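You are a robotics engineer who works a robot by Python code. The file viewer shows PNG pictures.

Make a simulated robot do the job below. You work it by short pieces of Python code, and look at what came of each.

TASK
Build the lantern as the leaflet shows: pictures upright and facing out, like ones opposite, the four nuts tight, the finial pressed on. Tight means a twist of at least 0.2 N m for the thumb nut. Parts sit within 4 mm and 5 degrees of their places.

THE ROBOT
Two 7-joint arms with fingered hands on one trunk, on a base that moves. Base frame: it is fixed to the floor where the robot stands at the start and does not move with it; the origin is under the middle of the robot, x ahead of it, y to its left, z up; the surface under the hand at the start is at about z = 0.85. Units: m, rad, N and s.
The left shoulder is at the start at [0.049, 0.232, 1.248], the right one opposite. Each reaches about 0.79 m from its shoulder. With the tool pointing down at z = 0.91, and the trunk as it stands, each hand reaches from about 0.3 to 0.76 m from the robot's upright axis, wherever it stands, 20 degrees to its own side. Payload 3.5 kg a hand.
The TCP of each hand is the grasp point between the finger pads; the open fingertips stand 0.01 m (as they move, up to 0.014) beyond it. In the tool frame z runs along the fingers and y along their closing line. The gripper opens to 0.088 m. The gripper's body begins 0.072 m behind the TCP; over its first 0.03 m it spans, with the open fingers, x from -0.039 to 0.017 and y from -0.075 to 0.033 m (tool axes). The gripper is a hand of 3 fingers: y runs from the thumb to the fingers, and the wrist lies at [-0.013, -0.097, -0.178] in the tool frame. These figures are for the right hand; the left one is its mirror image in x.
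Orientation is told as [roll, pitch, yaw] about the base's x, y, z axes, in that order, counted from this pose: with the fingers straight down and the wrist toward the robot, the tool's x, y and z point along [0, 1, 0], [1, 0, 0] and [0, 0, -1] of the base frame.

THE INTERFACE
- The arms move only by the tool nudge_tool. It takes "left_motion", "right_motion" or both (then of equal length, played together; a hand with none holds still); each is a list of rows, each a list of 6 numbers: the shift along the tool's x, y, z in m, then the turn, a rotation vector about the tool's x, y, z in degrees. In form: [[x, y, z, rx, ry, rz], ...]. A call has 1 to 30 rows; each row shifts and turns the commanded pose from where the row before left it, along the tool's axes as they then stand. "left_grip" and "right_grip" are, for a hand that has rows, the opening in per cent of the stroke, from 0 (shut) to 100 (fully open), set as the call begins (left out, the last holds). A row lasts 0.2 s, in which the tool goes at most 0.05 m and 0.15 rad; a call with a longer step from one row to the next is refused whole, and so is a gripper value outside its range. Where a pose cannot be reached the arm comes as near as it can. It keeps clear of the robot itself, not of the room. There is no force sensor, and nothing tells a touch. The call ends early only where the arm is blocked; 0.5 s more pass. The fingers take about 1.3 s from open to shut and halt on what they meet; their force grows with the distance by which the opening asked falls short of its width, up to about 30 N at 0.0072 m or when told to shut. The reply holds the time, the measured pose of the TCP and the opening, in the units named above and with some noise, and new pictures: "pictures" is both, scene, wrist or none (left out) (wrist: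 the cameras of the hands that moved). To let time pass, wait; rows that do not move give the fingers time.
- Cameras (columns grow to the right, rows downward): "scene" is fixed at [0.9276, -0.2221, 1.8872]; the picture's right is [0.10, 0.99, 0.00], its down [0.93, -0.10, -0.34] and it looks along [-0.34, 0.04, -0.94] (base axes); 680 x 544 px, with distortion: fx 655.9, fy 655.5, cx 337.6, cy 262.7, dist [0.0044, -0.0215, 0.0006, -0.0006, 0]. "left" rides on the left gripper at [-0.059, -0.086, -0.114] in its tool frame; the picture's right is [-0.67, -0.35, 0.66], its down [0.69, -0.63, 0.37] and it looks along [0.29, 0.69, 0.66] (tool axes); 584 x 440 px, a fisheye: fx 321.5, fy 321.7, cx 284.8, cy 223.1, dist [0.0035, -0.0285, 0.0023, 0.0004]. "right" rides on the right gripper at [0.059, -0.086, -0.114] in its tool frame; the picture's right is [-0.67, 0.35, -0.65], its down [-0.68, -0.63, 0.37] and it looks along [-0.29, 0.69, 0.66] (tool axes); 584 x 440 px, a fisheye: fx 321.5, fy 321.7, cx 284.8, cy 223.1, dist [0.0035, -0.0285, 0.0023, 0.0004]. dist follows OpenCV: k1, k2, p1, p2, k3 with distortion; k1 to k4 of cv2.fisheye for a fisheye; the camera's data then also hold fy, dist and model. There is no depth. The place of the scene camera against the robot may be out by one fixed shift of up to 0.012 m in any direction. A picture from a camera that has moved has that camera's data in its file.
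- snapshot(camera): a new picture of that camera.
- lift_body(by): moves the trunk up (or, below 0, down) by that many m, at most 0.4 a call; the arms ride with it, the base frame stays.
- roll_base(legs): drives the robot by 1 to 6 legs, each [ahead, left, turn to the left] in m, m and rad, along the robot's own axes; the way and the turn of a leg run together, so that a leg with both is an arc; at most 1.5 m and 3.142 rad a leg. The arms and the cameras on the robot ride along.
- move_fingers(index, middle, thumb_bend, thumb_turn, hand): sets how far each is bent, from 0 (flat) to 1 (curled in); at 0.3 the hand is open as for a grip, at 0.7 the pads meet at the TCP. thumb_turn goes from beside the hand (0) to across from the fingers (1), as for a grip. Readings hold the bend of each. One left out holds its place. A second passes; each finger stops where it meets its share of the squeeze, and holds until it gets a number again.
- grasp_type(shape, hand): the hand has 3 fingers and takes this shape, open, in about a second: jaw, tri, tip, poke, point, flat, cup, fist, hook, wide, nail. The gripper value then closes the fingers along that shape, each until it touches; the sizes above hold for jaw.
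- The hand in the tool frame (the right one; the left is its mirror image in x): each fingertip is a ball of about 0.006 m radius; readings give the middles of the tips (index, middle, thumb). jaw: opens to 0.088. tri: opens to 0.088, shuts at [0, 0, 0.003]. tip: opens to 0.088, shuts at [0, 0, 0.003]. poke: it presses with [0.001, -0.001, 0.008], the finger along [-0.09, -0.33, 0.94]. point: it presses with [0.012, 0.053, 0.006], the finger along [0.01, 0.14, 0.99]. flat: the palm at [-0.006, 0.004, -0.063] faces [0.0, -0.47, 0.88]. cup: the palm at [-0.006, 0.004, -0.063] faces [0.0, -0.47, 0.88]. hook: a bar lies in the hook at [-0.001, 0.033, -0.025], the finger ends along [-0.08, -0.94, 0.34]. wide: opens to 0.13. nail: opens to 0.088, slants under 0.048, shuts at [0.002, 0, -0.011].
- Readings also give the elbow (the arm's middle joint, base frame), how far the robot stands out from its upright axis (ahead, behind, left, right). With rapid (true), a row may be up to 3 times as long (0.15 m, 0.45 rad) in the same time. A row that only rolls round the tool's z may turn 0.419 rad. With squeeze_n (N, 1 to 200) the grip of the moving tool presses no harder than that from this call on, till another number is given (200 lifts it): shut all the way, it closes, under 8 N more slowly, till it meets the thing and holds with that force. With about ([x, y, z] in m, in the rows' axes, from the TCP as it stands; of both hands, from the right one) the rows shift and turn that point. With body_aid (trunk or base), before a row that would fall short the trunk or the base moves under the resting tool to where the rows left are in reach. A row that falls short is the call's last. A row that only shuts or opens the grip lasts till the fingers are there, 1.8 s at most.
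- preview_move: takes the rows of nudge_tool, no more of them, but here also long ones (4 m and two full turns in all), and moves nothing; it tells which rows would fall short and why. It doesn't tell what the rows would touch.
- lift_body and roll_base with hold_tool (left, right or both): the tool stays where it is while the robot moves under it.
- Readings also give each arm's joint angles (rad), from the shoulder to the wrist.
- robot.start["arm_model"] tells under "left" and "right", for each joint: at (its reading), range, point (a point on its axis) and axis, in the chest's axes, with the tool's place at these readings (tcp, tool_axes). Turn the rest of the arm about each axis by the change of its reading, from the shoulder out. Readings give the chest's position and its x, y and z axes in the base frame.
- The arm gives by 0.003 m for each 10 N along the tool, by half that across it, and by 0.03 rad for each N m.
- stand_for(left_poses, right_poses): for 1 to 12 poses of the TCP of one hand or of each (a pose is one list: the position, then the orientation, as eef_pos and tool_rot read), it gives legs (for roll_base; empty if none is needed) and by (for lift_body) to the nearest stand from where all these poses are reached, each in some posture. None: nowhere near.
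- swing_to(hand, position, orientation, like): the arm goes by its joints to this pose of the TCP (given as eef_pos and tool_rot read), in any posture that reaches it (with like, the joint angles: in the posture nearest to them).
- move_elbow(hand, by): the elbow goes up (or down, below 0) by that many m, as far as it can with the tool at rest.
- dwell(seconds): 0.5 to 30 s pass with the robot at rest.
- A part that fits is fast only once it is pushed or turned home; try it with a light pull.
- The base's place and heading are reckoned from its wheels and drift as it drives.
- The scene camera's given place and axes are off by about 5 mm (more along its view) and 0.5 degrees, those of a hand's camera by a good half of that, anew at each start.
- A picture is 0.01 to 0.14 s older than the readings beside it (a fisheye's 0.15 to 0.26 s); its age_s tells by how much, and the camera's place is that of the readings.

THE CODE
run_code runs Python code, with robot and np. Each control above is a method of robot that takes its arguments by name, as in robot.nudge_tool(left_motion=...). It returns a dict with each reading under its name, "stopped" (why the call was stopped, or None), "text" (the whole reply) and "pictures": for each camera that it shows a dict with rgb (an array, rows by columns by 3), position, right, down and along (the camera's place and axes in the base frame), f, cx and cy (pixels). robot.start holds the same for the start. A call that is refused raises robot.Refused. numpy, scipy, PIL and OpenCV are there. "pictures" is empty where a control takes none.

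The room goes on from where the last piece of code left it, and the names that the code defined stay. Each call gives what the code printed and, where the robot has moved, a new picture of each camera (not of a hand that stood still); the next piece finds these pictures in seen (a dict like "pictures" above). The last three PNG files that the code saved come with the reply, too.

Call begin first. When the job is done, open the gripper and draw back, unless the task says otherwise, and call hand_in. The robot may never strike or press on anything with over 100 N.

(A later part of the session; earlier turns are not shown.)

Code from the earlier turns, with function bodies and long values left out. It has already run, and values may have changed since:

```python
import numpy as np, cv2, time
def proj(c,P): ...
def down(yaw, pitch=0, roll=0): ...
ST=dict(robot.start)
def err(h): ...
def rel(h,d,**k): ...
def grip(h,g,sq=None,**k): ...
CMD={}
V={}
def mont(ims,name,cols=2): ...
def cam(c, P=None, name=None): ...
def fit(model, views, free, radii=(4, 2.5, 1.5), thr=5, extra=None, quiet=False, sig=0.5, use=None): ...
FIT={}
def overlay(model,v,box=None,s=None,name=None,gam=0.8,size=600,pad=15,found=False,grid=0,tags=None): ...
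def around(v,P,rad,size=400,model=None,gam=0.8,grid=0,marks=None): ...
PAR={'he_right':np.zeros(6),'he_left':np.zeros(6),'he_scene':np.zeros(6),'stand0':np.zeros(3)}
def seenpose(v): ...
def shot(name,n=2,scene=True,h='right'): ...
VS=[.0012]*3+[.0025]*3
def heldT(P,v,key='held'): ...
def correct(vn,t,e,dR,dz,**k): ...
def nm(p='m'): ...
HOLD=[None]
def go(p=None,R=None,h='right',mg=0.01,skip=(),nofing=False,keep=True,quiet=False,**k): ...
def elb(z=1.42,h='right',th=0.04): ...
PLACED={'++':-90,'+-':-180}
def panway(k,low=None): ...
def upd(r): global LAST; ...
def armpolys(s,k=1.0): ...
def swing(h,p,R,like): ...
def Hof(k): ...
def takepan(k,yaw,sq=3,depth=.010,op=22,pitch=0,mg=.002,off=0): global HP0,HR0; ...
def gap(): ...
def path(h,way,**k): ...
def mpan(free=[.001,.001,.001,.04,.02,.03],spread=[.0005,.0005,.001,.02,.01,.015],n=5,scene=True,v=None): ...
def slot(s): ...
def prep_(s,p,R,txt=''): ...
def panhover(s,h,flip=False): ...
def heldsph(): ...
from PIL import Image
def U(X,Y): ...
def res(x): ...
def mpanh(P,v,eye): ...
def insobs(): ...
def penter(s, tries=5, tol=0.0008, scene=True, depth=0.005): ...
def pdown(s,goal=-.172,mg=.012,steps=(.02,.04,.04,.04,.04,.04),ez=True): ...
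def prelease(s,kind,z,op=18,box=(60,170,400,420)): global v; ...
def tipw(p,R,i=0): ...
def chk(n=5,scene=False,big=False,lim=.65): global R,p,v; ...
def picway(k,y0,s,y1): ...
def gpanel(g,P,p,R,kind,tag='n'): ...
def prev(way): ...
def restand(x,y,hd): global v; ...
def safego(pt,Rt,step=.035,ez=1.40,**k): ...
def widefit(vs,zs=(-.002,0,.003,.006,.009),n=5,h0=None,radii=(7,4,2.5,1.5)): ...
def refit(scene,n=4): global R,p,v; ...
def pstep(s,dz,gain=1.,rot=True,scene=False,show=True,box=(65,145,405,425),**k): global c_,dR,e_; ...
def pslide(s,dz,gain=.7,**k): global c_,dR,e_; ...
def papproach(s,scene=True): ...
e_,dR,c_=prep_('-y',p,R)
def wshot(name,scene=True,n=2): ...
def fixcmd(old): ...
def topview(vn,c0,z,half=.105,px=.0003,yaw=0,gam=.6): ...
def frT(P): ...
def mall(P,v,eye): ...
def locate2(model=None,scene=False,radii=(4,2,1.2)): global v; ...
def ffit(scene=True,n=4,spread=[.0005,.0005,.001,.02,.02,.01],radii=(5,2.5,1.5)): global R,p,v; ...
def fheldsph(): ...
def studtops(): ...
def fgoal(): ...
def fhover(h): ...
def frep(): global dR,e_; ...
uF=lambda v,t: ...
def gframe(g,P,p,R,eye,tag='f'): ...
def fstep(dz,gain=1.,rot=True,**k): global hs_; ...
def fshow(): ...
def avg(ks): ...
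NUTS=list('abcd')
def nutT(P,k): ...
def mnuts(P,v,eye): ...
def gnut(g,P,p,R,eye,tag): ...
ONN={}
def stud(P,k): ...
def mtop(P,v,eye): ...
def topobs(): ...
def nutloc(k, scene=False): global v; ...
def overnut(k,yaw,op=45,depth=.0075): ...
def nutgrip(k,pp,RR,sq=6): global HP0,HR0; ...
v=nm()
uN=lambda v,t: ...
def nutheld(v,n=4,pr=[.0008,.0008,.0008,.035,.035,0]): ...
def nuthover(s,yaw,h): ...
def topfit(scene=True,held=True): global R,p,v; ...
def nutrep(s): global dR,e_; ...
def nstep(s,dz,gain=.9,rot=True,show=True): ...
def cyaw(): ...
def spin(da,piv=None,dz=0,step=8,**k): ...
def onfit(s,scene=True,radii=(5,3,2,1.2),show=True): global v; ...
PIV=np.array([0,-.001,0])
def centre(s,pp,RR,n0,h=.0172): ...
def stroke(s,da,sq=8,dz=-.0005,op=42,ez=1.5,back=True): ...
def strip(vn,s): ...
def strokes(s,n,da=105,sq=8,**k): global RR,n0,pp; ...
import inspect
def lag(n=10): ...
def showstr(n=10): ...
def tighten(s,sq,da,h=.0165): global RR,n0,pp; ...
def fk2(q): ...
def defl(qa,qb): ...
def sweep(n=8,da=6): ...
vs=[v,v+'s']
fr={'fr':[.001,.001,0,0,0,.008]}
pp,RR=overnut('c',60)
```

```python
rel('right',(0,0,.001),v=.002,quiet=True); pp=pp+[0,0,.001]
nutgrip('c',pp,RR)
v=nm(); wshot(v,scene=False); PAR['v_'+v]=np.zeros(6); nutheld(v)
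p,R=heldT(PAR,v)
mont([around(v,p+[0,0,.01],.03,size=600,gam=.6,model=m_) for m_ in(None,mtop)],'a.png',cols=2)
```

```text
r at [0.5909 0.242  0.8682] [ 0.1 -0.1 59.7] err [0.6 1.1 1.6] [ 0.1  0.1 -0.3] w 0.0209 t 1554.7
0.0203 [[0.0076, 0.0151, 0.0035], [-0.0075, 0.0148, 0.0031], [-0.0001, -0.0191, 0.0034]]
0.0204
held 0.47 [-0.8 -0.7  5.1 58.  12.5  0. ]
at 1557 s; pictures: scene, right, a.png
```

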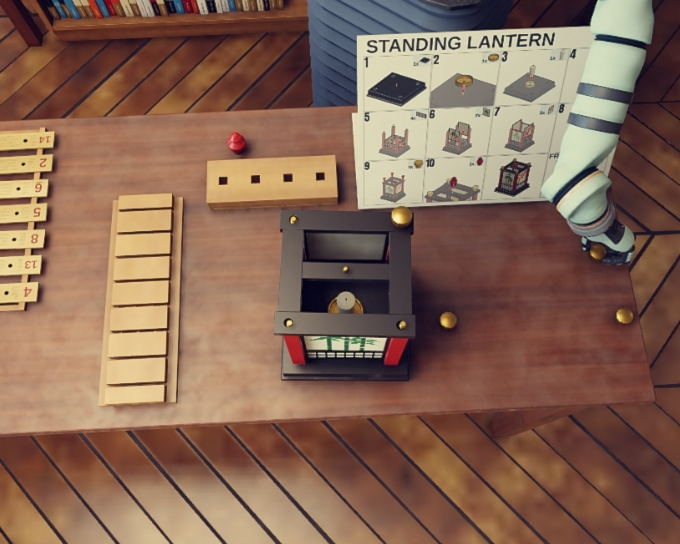

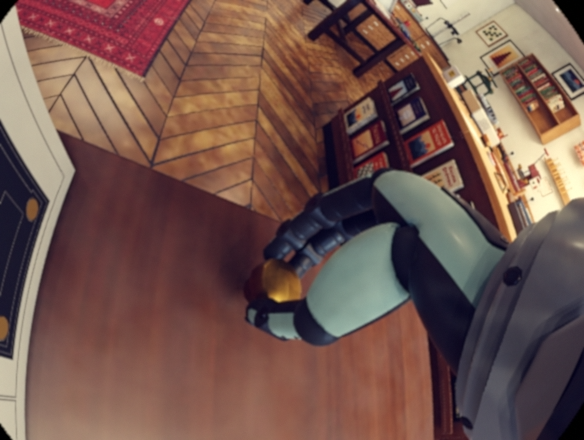

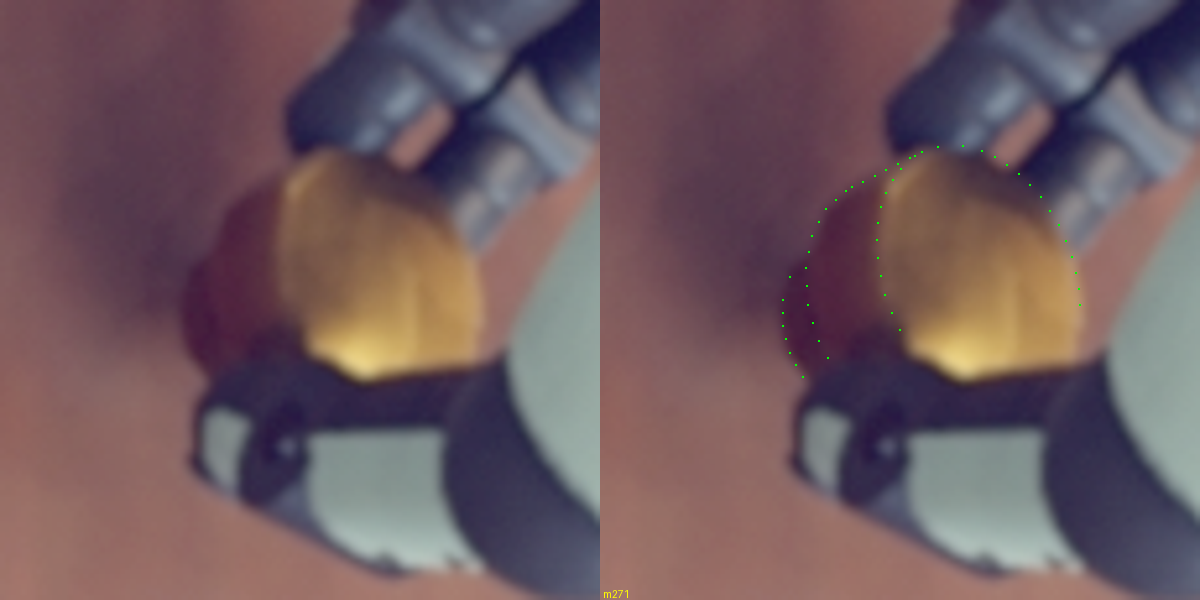

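```python
PAR['held'][3:]=0
safego(np.array([.61,.235,1.04]),down(60),step=.06,ez=1.27,skip=('nutc',))
safego(np.array([.64,.12,1.16]),down(60),step=.06,ez=1.33)
s='+-'
pt,Rt=nuthover(s,60,.015)
safego(pt+[0,0,.03],Rt,step=.06,ez=1.36)
go(pt,Rt,v=.008)
topfit(); nutrep(s)
mont([around(v,p+[0,0,.0],.04,size=600,gam=.6,model=m_) for m_ in(None,mtop)],'a.png',cols=2)
```

```text
r at [0.6111 0.2373 1.0411] [ 0.1 -0.1 59.7] err [1.1 2.3 1.1] w 0.0216 q [1.9 0.  2.4 1.7 1.8 1.3 1.1] elz 1.34 (0.134, 'fore', 'leaf')
r at [0.6403 0.1211 1.1613] [ 0.2 -0.1 59.7] err [0.3 1.1 1.3] w 0.0217 q [2.1 0.3 2.2 1.8 1.3 1.6 0.9] elz 1.42 (9, '', '')
r at [ 0.7198 -0.2567  1.1576] [ 0.1 -0.3 59.9] err [ 1.4 -1.4 -0.6] w 0.0183 q [1.8 1.4 2.2 0.9 0.8 1.9 0.5] elz 1.38 (0.125, 'palm', 'P+-')
r at [ 0.72   -0.2555  1.1288] [ 0.1 -0.3 59.9] err [ 1.6 -0.2  0.6] w 0.0183 q [1.8 1.4 2.3 0.9 0.9 1.9 0.5] elz 1.37 (0.096, 'palm', 'P+-')
m272 frame [ 655.5 -179.5 -118.7] 449 0.33
held 0.36 [-1.6 -0.5  4.4 13.4 19.   0. ]
foot-stud [ 1.1 -1.8 17.6] tilt [0.  1.4 0. ]
at 1574 s; pictures: scene, right, a.png
```

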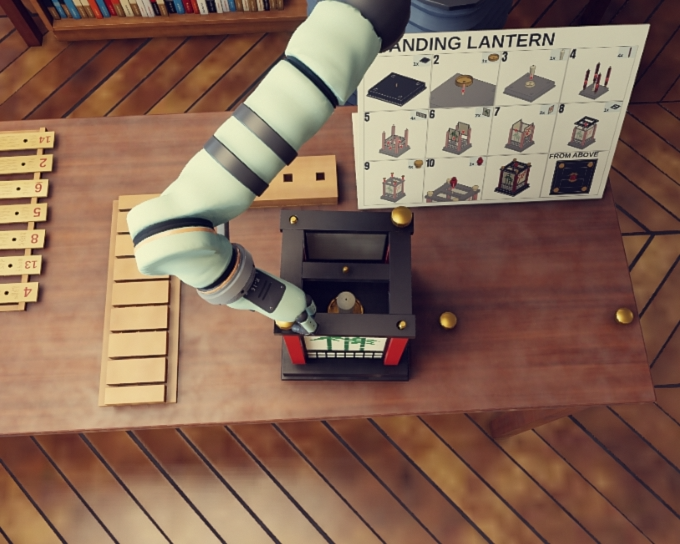

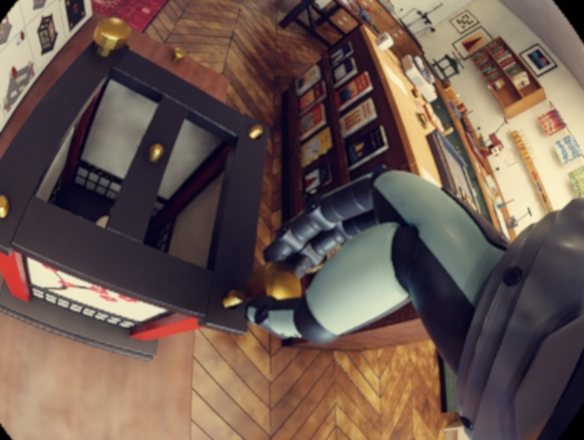

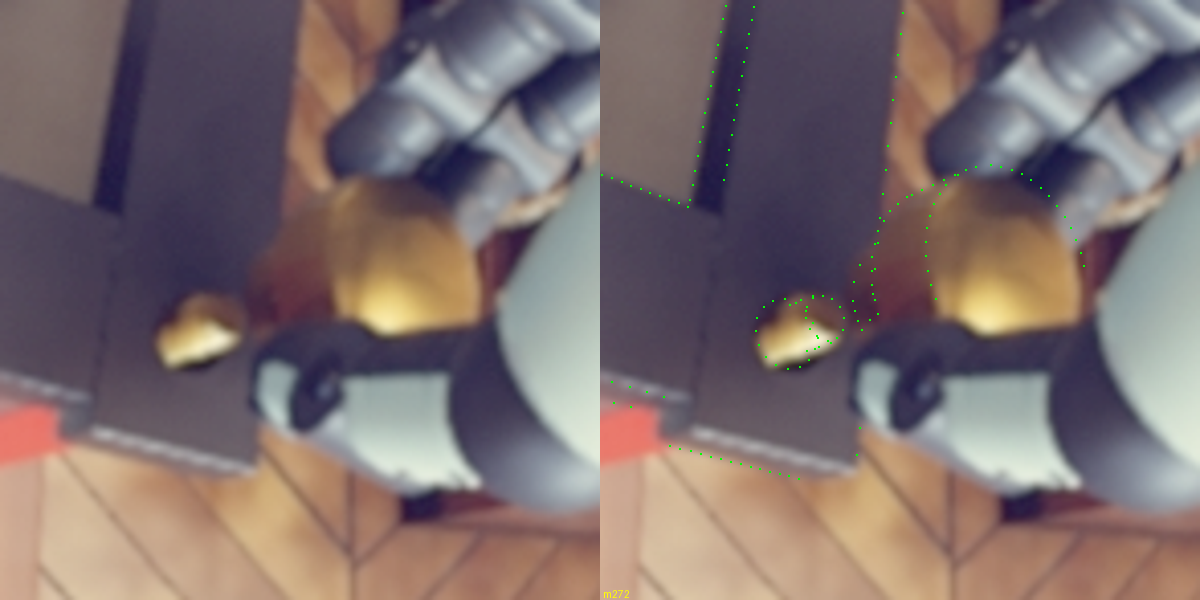

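```python
def topfit2(s,scene=True):
    global v,p,R
    v=nm(); wshot(v,scene=scene,n=2); vs=[v]+[v+'s']*scene
    V[v]['polys']=V[v]['polys']+[[(243,250),(310,250),(310,315),(243,315)]]
    fit(mtop,vs,{'fr':[.001,.001,0,0,0,.008],'v_'+v:VS,'st'+s:[.0007,.0007,0]},radii=(4,2,1.2),quiet=True,use=lambda v,t:t[:2]=='fo' or t=='S'+s)
    print(v,'frame',(PAR['fr'][[0,1,5]]*1000).round(1),len(FIT[v][1]),np.median(np.abs(FIT[v][1])).round(2),'st',(PAR['st'+s]*1000).round(1))
    PAR['held'][3:]=0; PAR['held'][:2]=[-.0006,-.001]
    nutheld(v,pr=[.0004,.0004,.001,.01,.01,0]); p,R=heldT(PAR,v); nutrep(s)
    mont([around(v,p+[0,0,.005],.03,size=600,gam=.6,model=m_) for m_ in(None,mtop)],'a.png',cols=2)
def ndown(s,dz,gain=.9):
    correct(v,p,e_*gain,np.eye(3),dz,quiet=True,v=.002,w=1); topfit2(s); print('err',err('right')[0].round(1),'w',ST['right_grip_width'])
topfit2(s)
ndown(s,-.008); ndown(s,-.005)
```

```text
m273 frame [ 655.4 -179.5 -119.4] 172 0.26 st [ 71.3 -67.7  17.9]
held 0.31 [ -1.5  -0.9   3.5 -12.5  -9.6   0. ]
foot-stud [ 2.4 -0.7 19.2] tilt [ 0.5 -0.7  0. ]
m274 frame [ 655.4 -179.5 -119. ] 349 0.33 st [ 71.3 -67.7  17.9]
held 0.41 [ -1.8  -1.3   3.8 -14.2  -8.    0. ]
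foot-stud [-0.3 -0.7  9.7] tilt [ 0.5 -0.8  0. ]
err [1.5 1.7 0.1] w 0.0194
m275 frame [ 655.4 -179.5 -118.9] 469 0.33 st [ 71.3 -67.7  17.9]
held 0.35 [ -1.8  -1.3   3.7 -12.9  -9.6   0. ]
foot-stud [-0.4 -0.9  4.9] tilt [ 0.5 -0.8  0. ]
err [ 1.3  1.8 -0.2] w 0.0199
at 1577 s; pictures: scene, right, a.png
```

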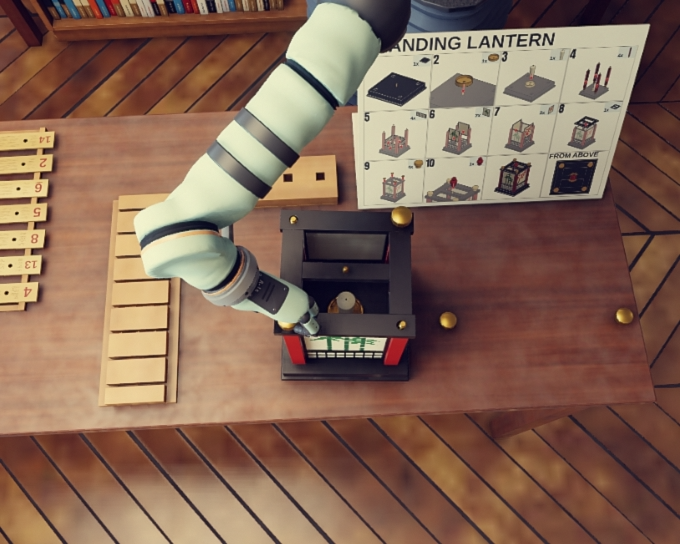

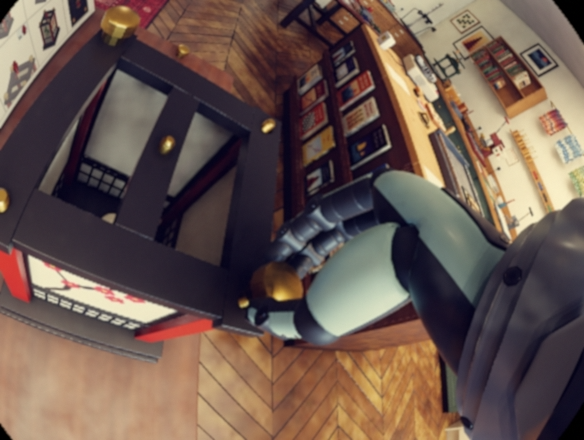

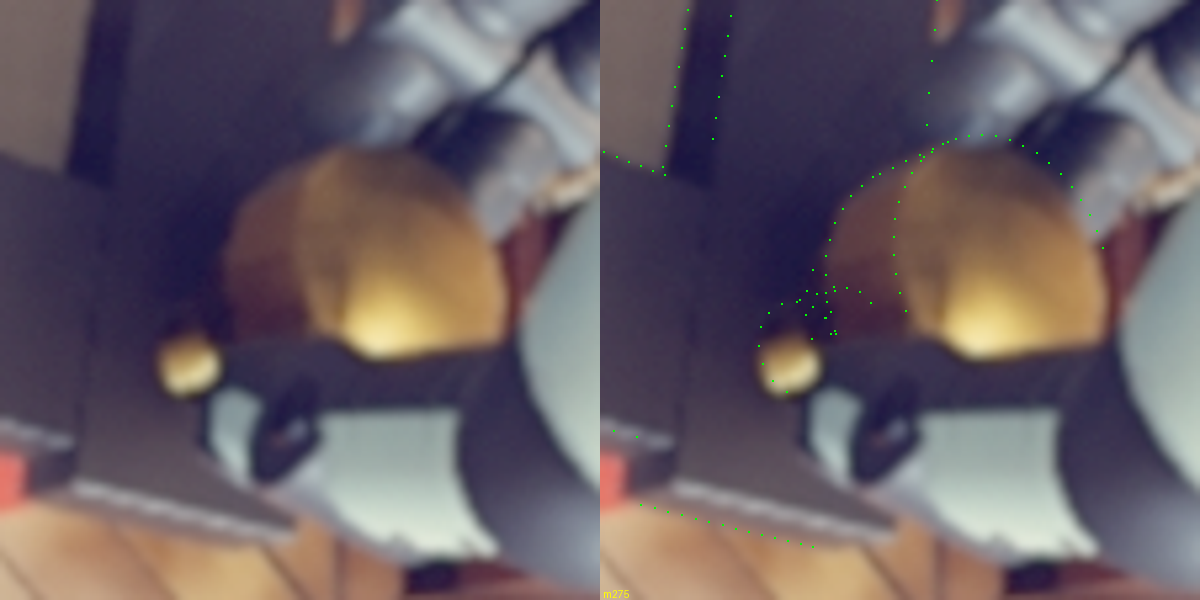

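```python
ndown(s,-.003,gain=.7); ndown(s,-.003,gain=.5); ndown(s,-.002,gain=0)
```

```text
m276 frame [ 656.  -179.1 -113.5] 318 0.33 st [ 71.3 -67.7  17.9]
held 0.43 [ -1.6  -1.1   3.7  25.7 -11.6   0. ]
foot-stud [-0.9  0.8  1.6] tilt [-1.6  0.3 -0. ]
err [1.1 1.2 1.6] w 0.0199
m277 frame [ 656.2 -179.1 -111.9] 454 0.29 st [ 71.3 -67.7  17.9]
held 0.34 [ -2.   -1.2   2.9 -15.4 -13.3   0. ]
foot-stud [-0.2 -1.7  0.9] tilt [ 0.6 -1.  -0. ]
err [0.2 1.2 2. ] w 0.021
m278 frame [ 656.2 -179.1 -111.9] 448 0.3 st [ 71.3 -67.7  17.9]
held 0.35 [-1.6 -1.4  2.5  3.2  2.5  0. ]
foot-stud [-1.9 -1.7  0.6] tilt [0.1 0.2 0. ]
err [-0.2  0.8  2. ] w 0.0211
at 1581 s; pictures: scene, right, a.png
```

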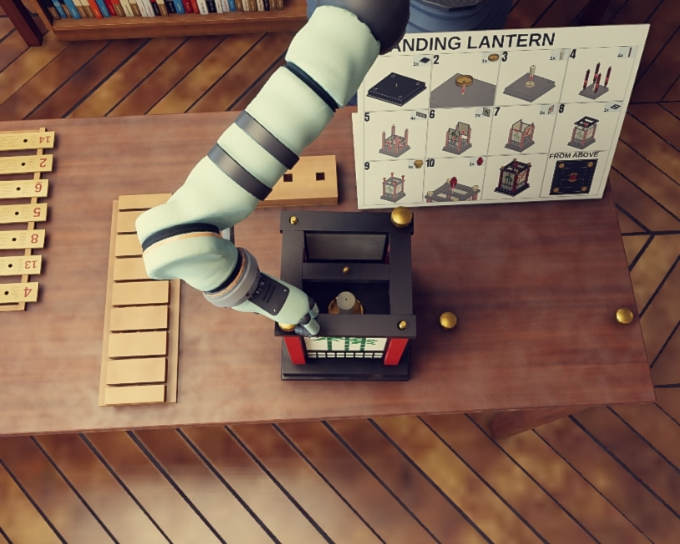

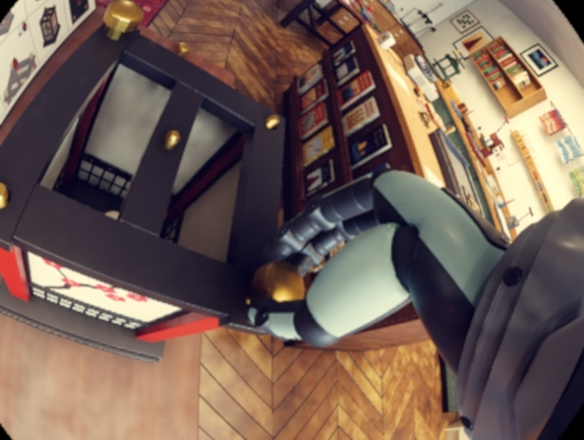

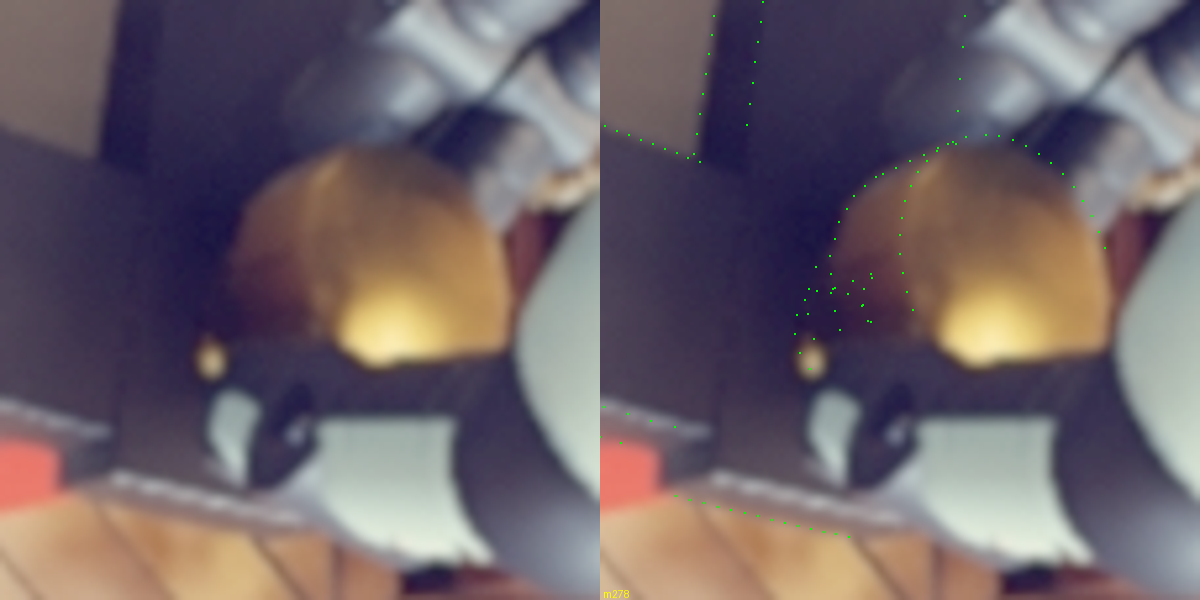

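```python
shot('z1',4,scene=True)
ims=[around(x,stud(PAR,s)+[0,0,.008],.03,size=400,gam=.6,model=m_) for m_ in(None,mtop) for x in ('m275s','m276s','z1s')]
mont(ims,'a.png',cols=3)
for x in ('m273','m274','m275','m276','m277','m278'):
    a,b=seenpose(x); print(x,(a*1000).round(1),np.array(V[x]['tips']).round(4).tolist())
print(CMD['right'][0],ST['right_eef_pos'],stud(PAR,s))
```

```text
m273 [ 719.4 -254.6 1130.8] [[0.0075, 0.0137, 0.0029], [-0.0068, 0.0163, 0.0039], [0.0001, -0.0178, 0.0021]]
m274 [ 716.7 -254.  1121.7] [[0.0068, 0.0139, 0.0033], [-0.0075, 0.0153, 0.0036], [0.0003, -0.0186, 0.0016]]
m275 [ 716.6 -254.3 1116.8] [[0.0082, 0.0138, 0.0024], [-0.0083, 0.0148, 0.0029], [0.0009, -0.0187, 0.0019]]
m276 [ 717.5 -251.7 1113.4] [[0.0082, 0.0138, 0.0024], [-0.0083, 0.0148, 0.0029], [0.0009, -0.0187, 0.0019]]
m277 [ 717.9 -254.2 1111.9] [[0.0067, 0.0138, 0.0027], [-0.0083, 0.0148, 0.0029], [-0.0001, -0.018, 0.0021]]
m278 [ 716.9 -254.1 1111.2] [[0.0067, 0.0138, 0.0027], [-0.0068, 0.0146, 0.0033], [-0.0001, -0.018, 0.0021]]
[ 0.7173 -0.2538  1.1072] [0.7172, -0.253, 1.1092] [ 0.7195 -0.2544  1.0951]
at 1581 s; pictures: scene, a.png
```

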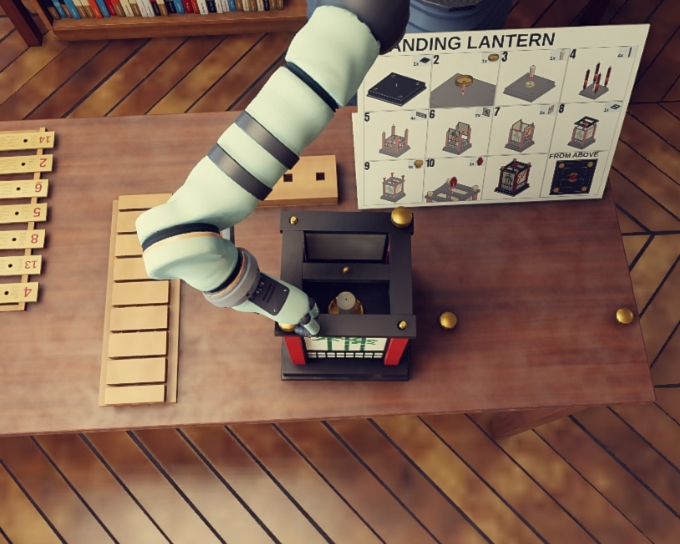

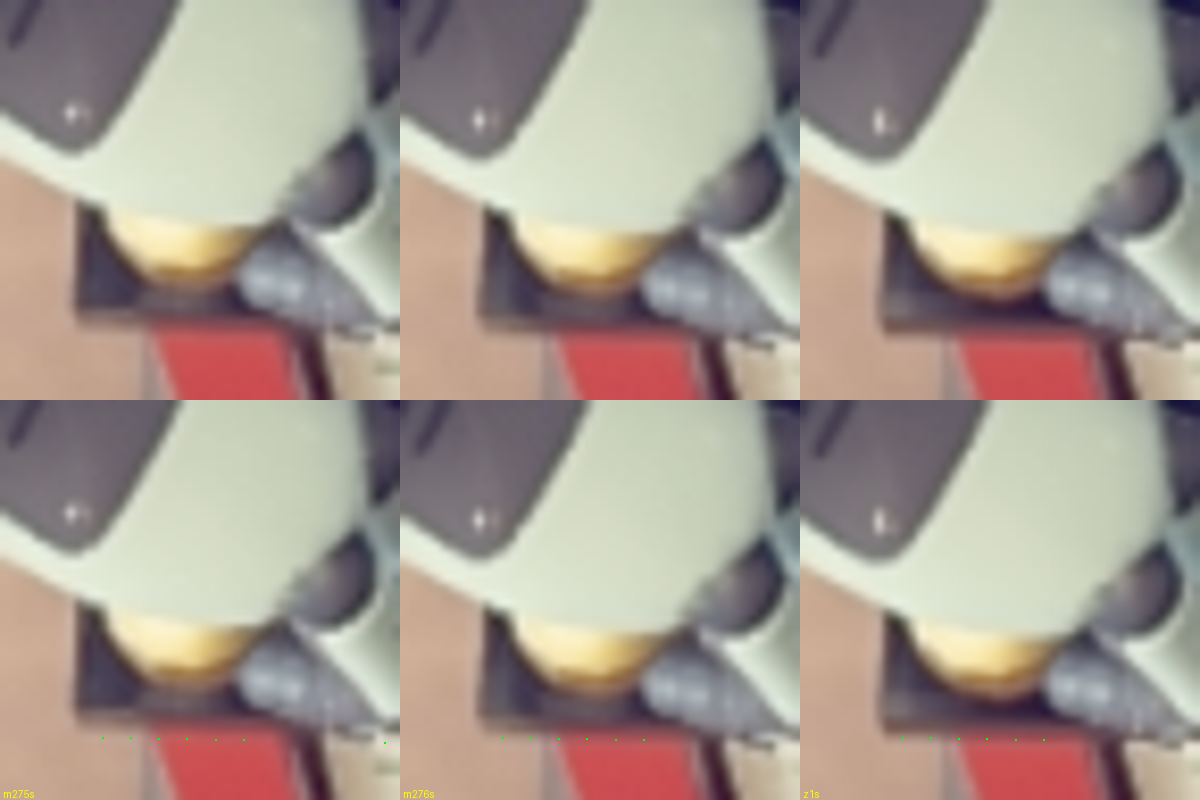

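```python
spin(-50,piv=PIV,dz=-.0002); spin(-50,piv=PIV,dz=-.0002)
v=nm(); wshot(v); va=v
for i in range(3):
    rel('right',(0,0,.0012),v=.002,quiet=True); print(err('right')[0].round(1),ST['right_grip_width'])
v=nm(); wshot(v); vb=v
rel('right',(0,0,-.002),v=.002,quiet=True); print(err('right')[0].round(1))
for x in (va,vb): PAR['v_'+x]=np.zeros(6)
mont([Image.fromarray((np.clip(V[x]['rgb'][240:340,225:325]/255,0,1)**.6*255).astype(np.uint8)).resize((600,600),Image.BICUBIC) for x in (va,vb)],'a.png',cols=2)
```

```text
yaw 10 err [-0.1  2.9  3.5] [ 0.21 -0.22 -0.16] w 0.0202 q [1.8 1.  2.1 1.5 1.5 1.4 1.1] elz 1.37 t 1583.1
yaw -40 err [-0.4  2.   3.1] [-0.03 -0.3  -0.01] w 0.0195 q [1.6 0.7 2.  1.6 1.5 1.  2.3] elz 1.32 t 1585.1
[1.4 1.5 1.1] 0.0195
[1.5 1.3 0.2] 0.0195
[1.6 1.8 0.2] 0.0194
[2.  2.2 1.9]
at 1589 s; pictures: scene, right, a.png
```

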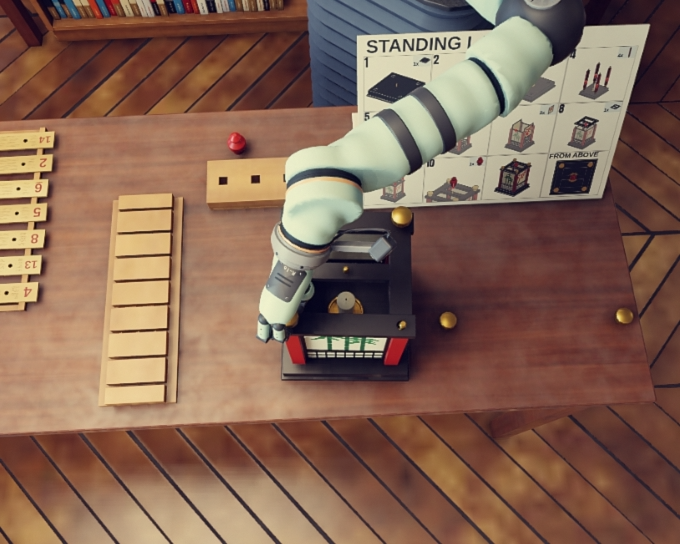

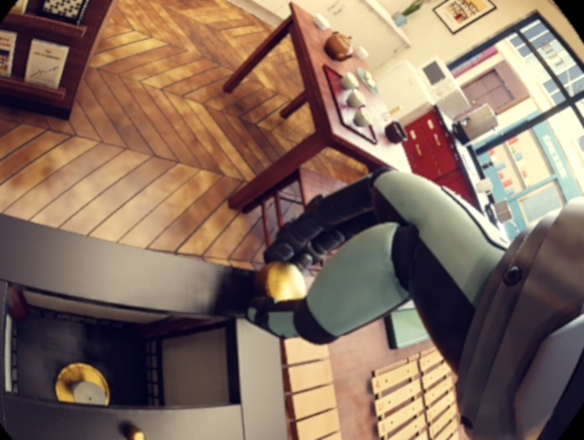

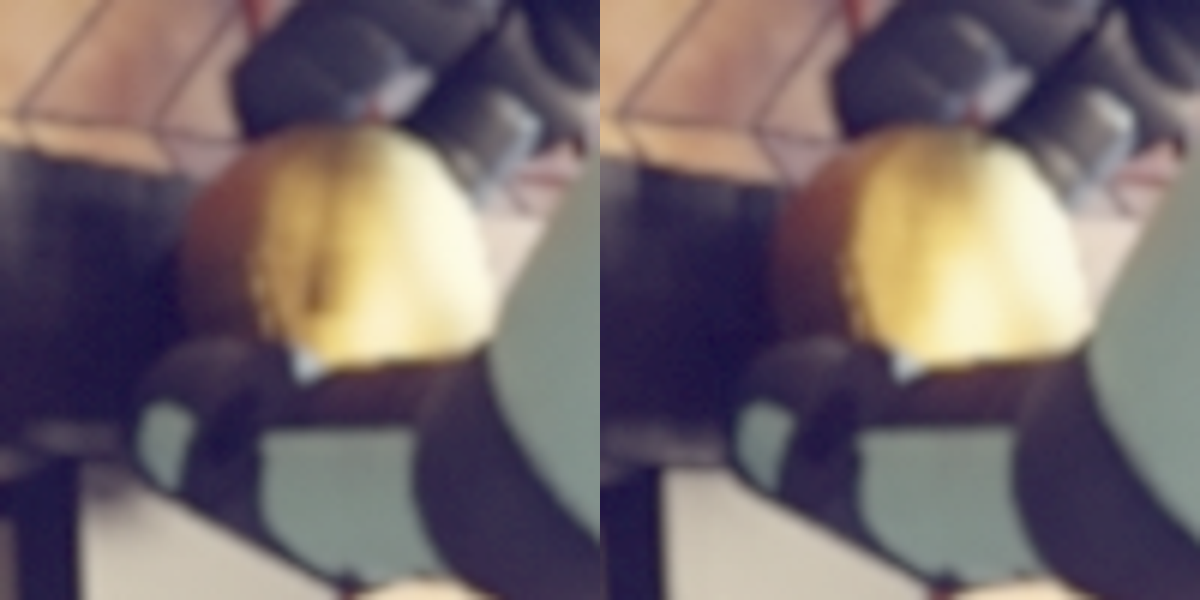

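```python
for i in range(3):
    rel('right',(0,0,.0016),v=.002,quiet=True); print(err('right')[0].round(1),ST['right_grip_width'],ST['right_eef_pos'][2])
v=nm(); wshot(v); vb=v
for x in (va,vb): PAR['v_'+x]=np.zeros(6)
mont([Image.fromarray((np.clip(V[x]['rgb'][240:340,225:325]/255,0,1)**.6*255).astype(np.uint8)).resize((600,600),Image.BICUBIC) for x in (va,vb)]+[around(x+'s',stud(PAR,s)+[0,0,.008],.03,size=600,gam=.6) for x in (va,vb)],'a.png',cols=2)
```

```text
[2.2 2.1 0.7] 0.0195 1.1107
[ 0.2  0.9 -0.7] 0.0195 1.1109
[ 2.4  1.1 -0.2] 0.0195 1.113
at 1591 s; pictures: scene, right, a.png
```

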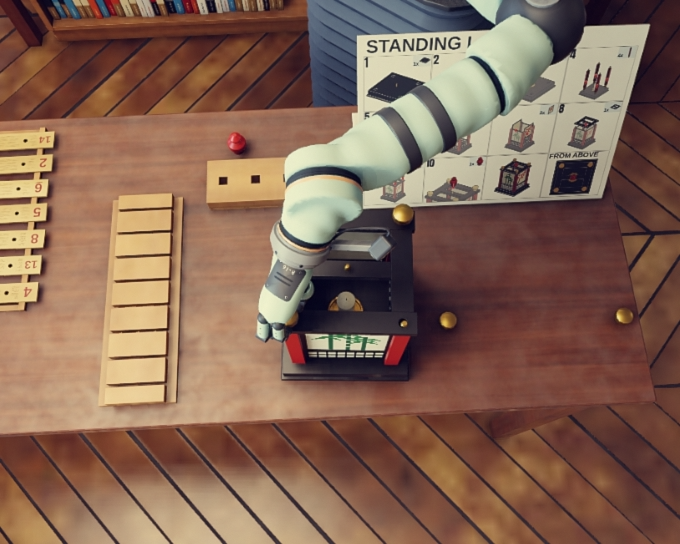

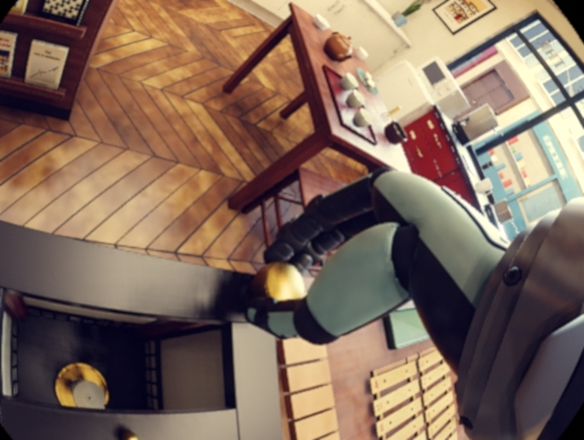

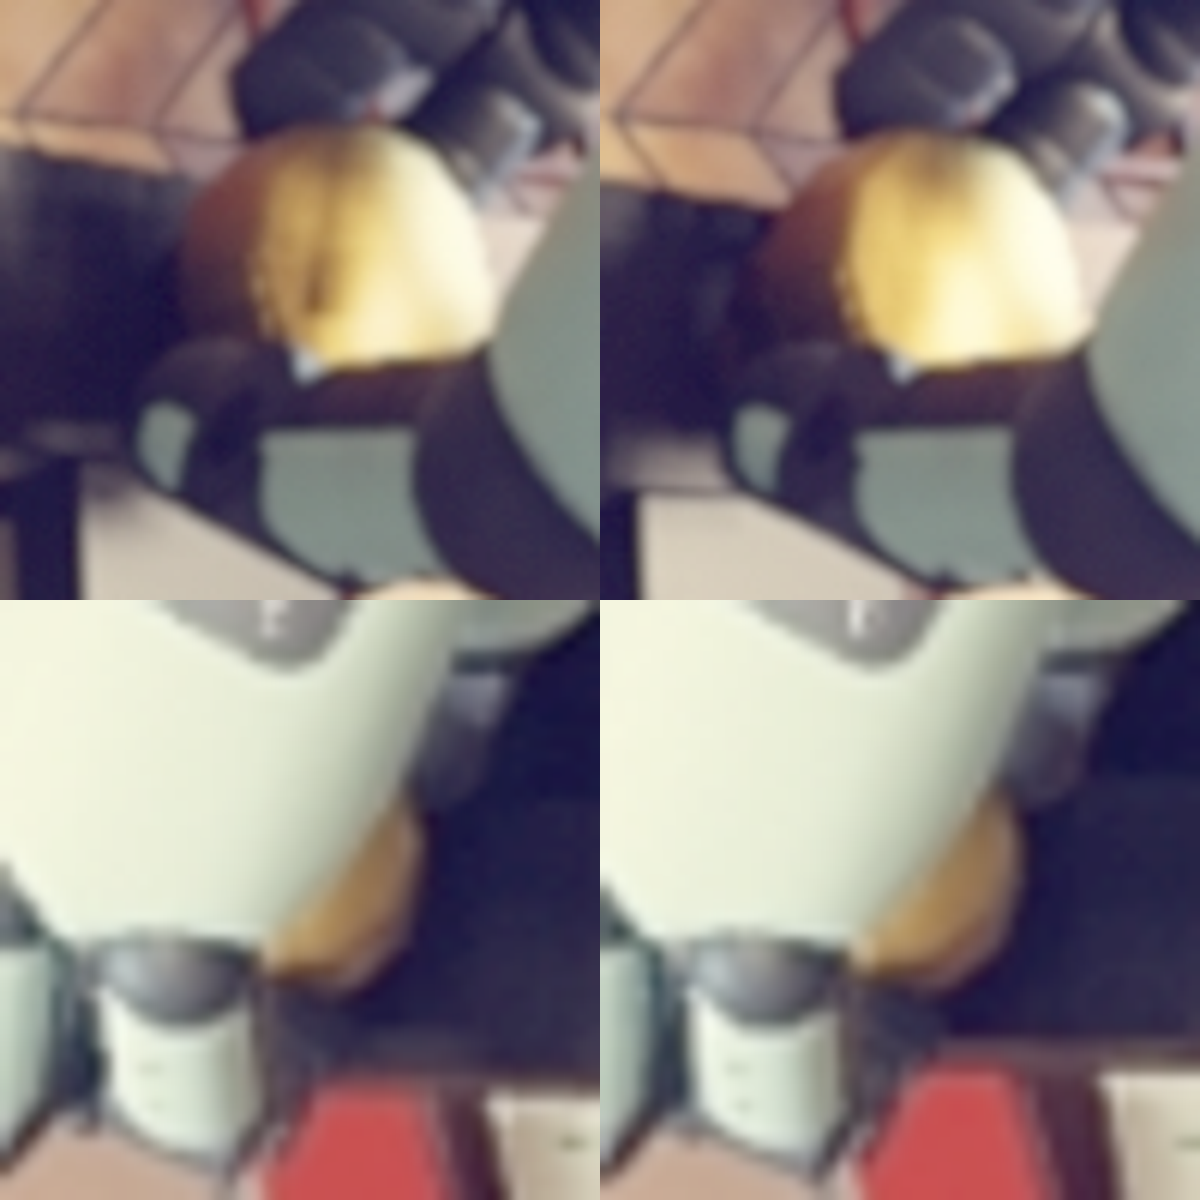

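```python
def crop(x,x0,y0,x1,y1,k=5,gam=.7): return Image.fromarray((np.clip(V[x]['rgb'][y0:y1,x0:x1]/255,0,1)**gam*255).astype(np.uint8)).resize(((x1-x0)*k,(y1-y0)*k),Image.BICUBIC)
mont([crop(x,270,195,430,390,3) for x in ('m272s','m278s',va+'s',vb+'s')],'a.png',cols=4)
fr0=PAR['fr'].copy()
for x in ('m264s','m272s','m278s',va+'s',vb+'s'):
    PAR['fr']=fr0.copy(); fit(mtop,[x],{'fr':[.004,.004,0,0,0,.03]},radii=(4,3,2,1.2),quiet=True,use=lambda v,t:t[:2]=='fo'); print(x,(PAR['fr'][[0,1,5]]*1000).round(1),len(FIT[x][1]),np.median(np.abs(FIT[x][1])).round(2))
PAR['fr']=fr0
def shift(a,b,x0,y0,x1,y1):
    A=V[a]['rgb'][y0:y1,x0:x1].astype(np.float32).mean(2); B=V[b]['rgb'][y0:y1,x0:x1].astype(np.float32).mean(2); W=np.eye(2,3,dtype=np.float32)
    cv2.findTransformECC(A,B,W,cv2.MOTION_TRANSLATION,(3,100,1e-6),None,1); return W[:,2].round(2)
for x in ('m278s',va+'s',vb+'s'):
    print(x,'base L',shift('m272s',x,272,366,300,388),'base R',shift('m272s',x,395,366,420,388),'stud++',shift('m272s',x,388,312,422,340),'nut',shift('m272s',x,392,200,422,232))
```

```text
m264s [ 655.5 -179.7 -119.5] 267 0.16
m272s [ 655.4 -179.5 -119.3] 338 0.12
m278s [ 656.2 -179.1 -112.3] 336 0.16
m279s [ 655.3 -179.6 -121.4] 170 0.14
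m281s [ 652.8 -177.2 -115.1] 173 0.2
m278s base L [ 0.01 -0.02] base R [ 0.02 -0.03] stud++ [0.32 0.04] nut [-0.03  0.11]
m279s base L [0.23 0.14] base R [-0.35  0.02] stud++ [-0.34 -0.04] nut [ 0.15 -0.1 ]
m281s base L [0.22 0.14] base R [-0.02  0.  ] stud++ [ 1.69 -1.28] nut [ 1.72 -1.47]
at 1591 s; pictures: a.png
```

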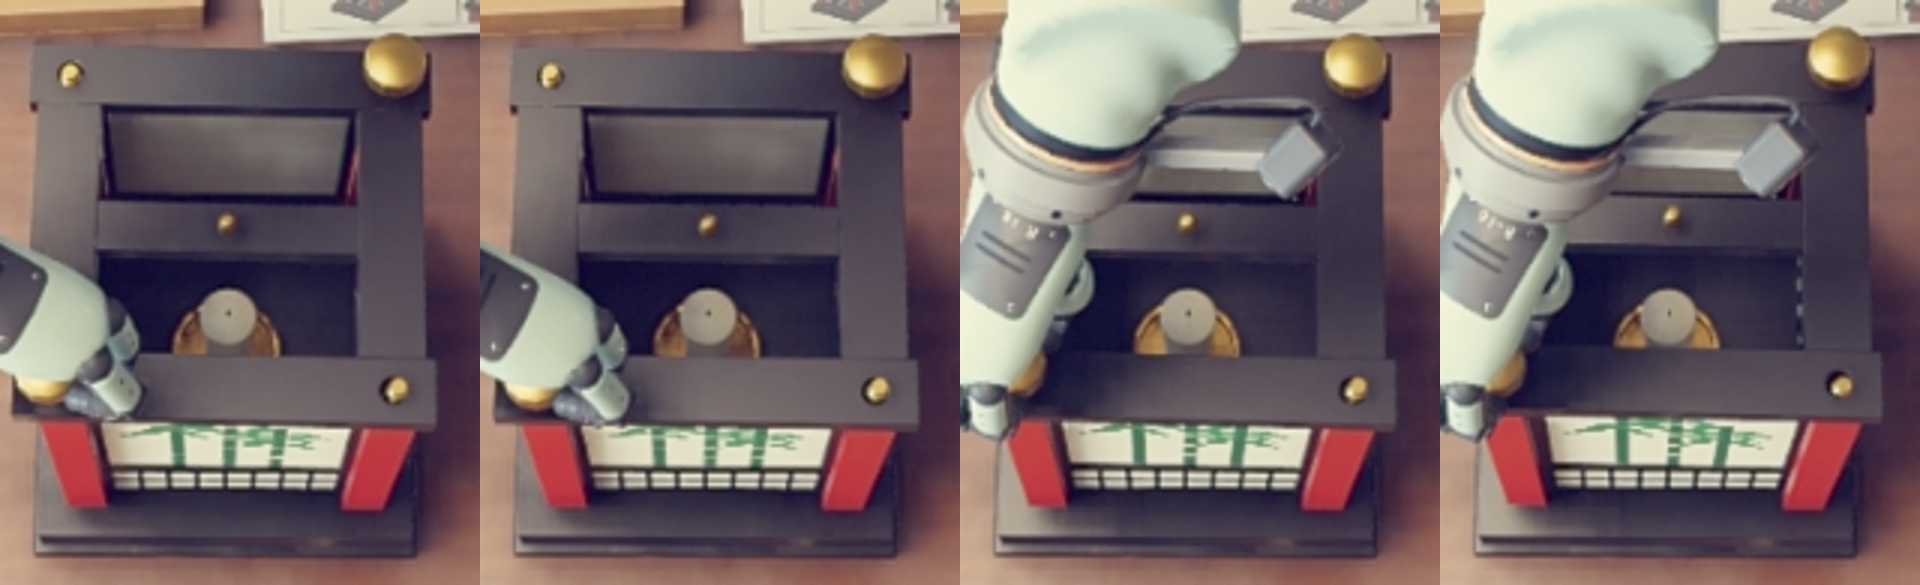

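```python
shot('z2',4,scene=True)
mont([crop(x,272,310,332,385,9) for x in (va+'s','z2s')]+[crop(x,365,305,425,380,9) for x in (va+'s','z2s')],'a.png',cols=2)
print(shift(va+'s','z2s',288,350,312,370),shift(va+'s','z2s',378,350,404,370),shift(va+'s','z2s',320,345,370,362))
```

```text
[-0.05 -0.09] [ 0.44 -0.12] [ 0.96 -0.05]
at 1591 s; pictures: scene, a.png
```

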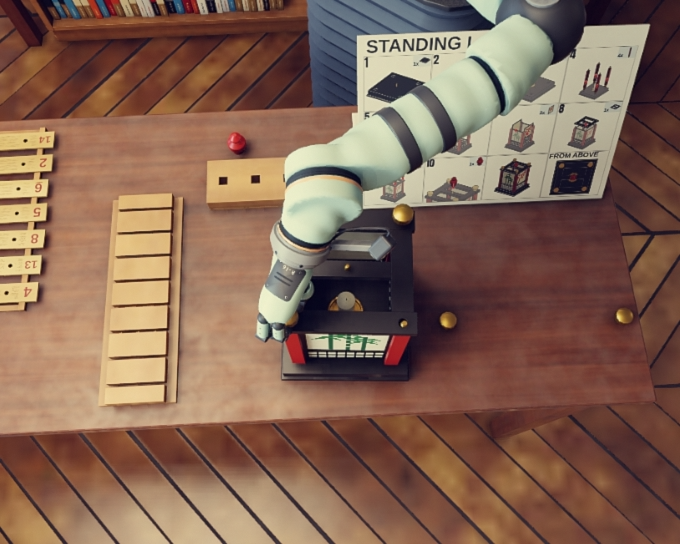

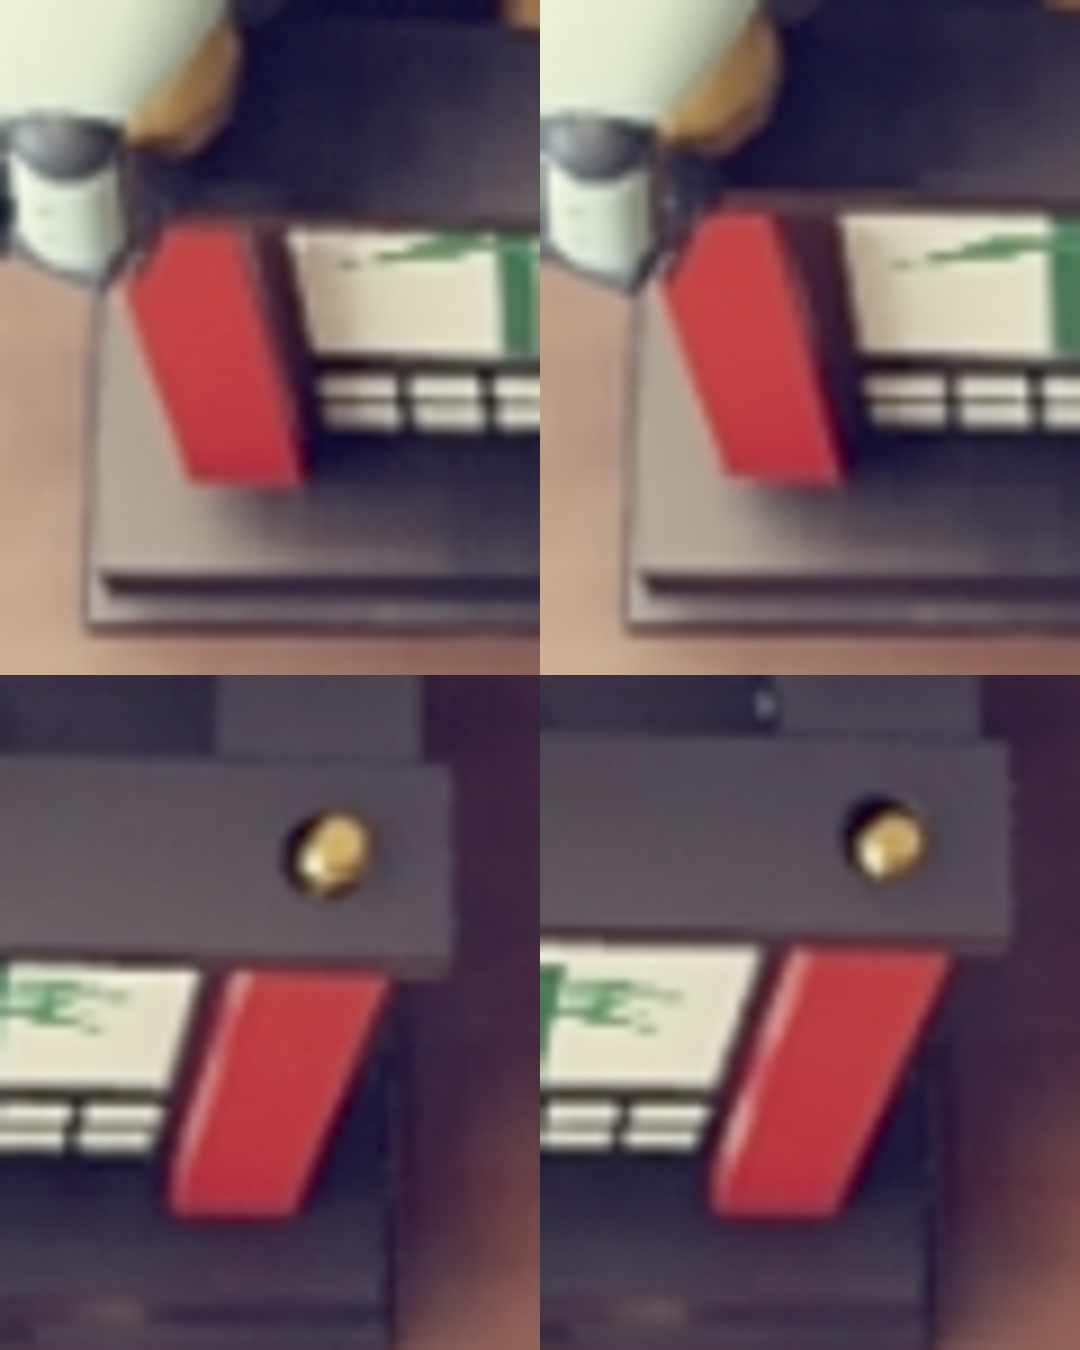

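```python
def sceneframe(n=3):
    shot('sf',n,scene=True); f0=PAR['fr'].copy(); fit(mtop,['sfs'],{'fr':[.004,.004,0,0,0,.03]},radii=(4,3,2,1.2),quiet=True,use=lambda v,t:t[:2]=='fo'); o=(PAR['fr'][[0,1,5]]*1000).round(1); PAR['fr']=f0; return o
for i in range(4):
    rel('right',(0,0,-.0016),v=.002,quiet=True); print(CMD['right'][0].round(4),err('right')[0].round(1),sceneframe())
```

```text
[ 0.7176 -0.2553  1.1116] [1.7 0.8 0.2] [ 652.8 -177.3 -112.7]
[ 0.7176 -0.2553  1.11  ] [1.6 0.7 0.1] [ 653.9 -178.9 -112.1]
[ 0.7176 -0.2553  1.1084] [0.9 2.1 0.5] [ 655.  -179.5 -120.1]
[ 0.7176 -0.2553  1.1068] [0.6 2.7 2. ] [ 655.  -179.5 -120.7]
at 1595 s; pictures: scene, right
```

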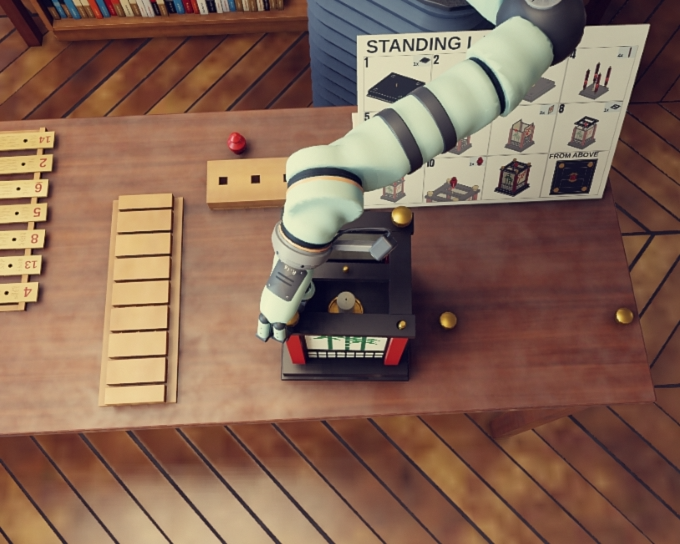

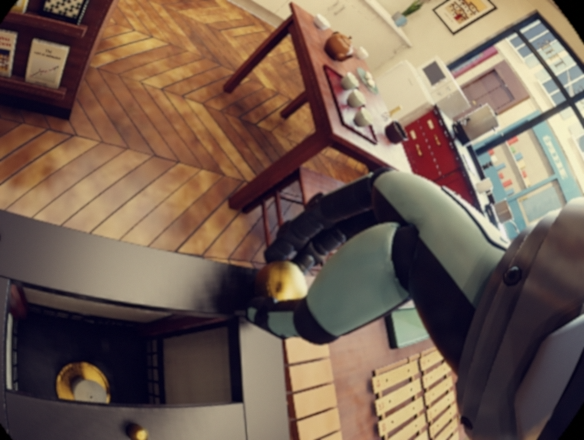

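```python
def rededge(x,x0,x1,y0,y1):
    I=V[x]['rgb'][y0:y1,x0:x1].astype(float); r=(I[...,0]-I[...,1]).mean(1); a,b=r[:2].mean(),r[-2:].mean(); return round(y0+((r-b)/(a-b)).sum(),2)
for x in ('m272s','m278s',va+'s',vb+'s','z2s','sfs'):
    print(x,rededge(x,296,303,358,369),rededge(x,386,395,359,370))
c_=cam('z2s'); X=np.array([[.729,-.255,.8854],[.729,-.255,.8889]]); print(proj(c_,X))
```

```text
m272s 363.73 364.68
m278s 363.83 364.75
m279s 363.66 364.73
m281s 363.36 364.75
z2s 363.35 364.75
sfs 363.62 364.77
[[299.6092 362.9493]
 [299.4829 362.5093]]
at 1595 s; pictures: none, as the robot has not moved
```

```python
HOLD[0]=None; grip('right',45,quiet=True); ONN[s]=1; PAR['z'+s]=np.array([.0045])
spin(50,piv=PIV); elb(1.40); spin(50,piv=PIV); elb(1.42)
PAR['fr'][[0,1,5]]=[.6554,-.1795,-.119]
pp,RR,n0=onfit(s,radii=(8,5,3,2,1.2)); STR=[strip(v,s)]
print(rededge(v+'s',296,303,358,369))
```

```text
yaw 10 err [ 2.1  1.3 -0.3] [0.07 0.28 0.01] w 0.0377 q [1.8 1.  2.1 1.5 1.5 1.4 1.2] elz 1.37 t 1598.1
yaw 60 err [2.6 1.1 0.3] [-0.21 -0.08  0.26] w 0.0378 q [1.7 1.4 2.4 0.9 0.9 1.8 0.5] elz 1.37 t 1599.9
m282 frame [ 656.  -179.  -113.9] 437 0.28 stud [ 70.4 -67.5] gap [2.9] 0.31 tcp-foot [ 0.2  0.6 17.2]
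Traceback (most recent call last):
  File "code260", line 4, in <module>
    pp,RR,n0=onfit(s,radii=(8,5,3,2,1.2)); STR=[strip(v,s)]
             ~~~~~^^^^^^^^^^^^^^^^^^^^^^^
  File "code232", line 13, in onfit
    if show: mont([around(v,n0+[0,0,.005],.03,size=600,gam=.6,model=m_) for m_ in(None,mtop)],'a.png',cols=2)
                   ~~~~~~^^^^^^^^^^^^^^^^^^^^^^^^^^^^^^^^^^^^^^^^^^^^^^
TypeError: crop() got an unexpected keyword argument 'grid'
at 1601 s; pictures: scene, right
```

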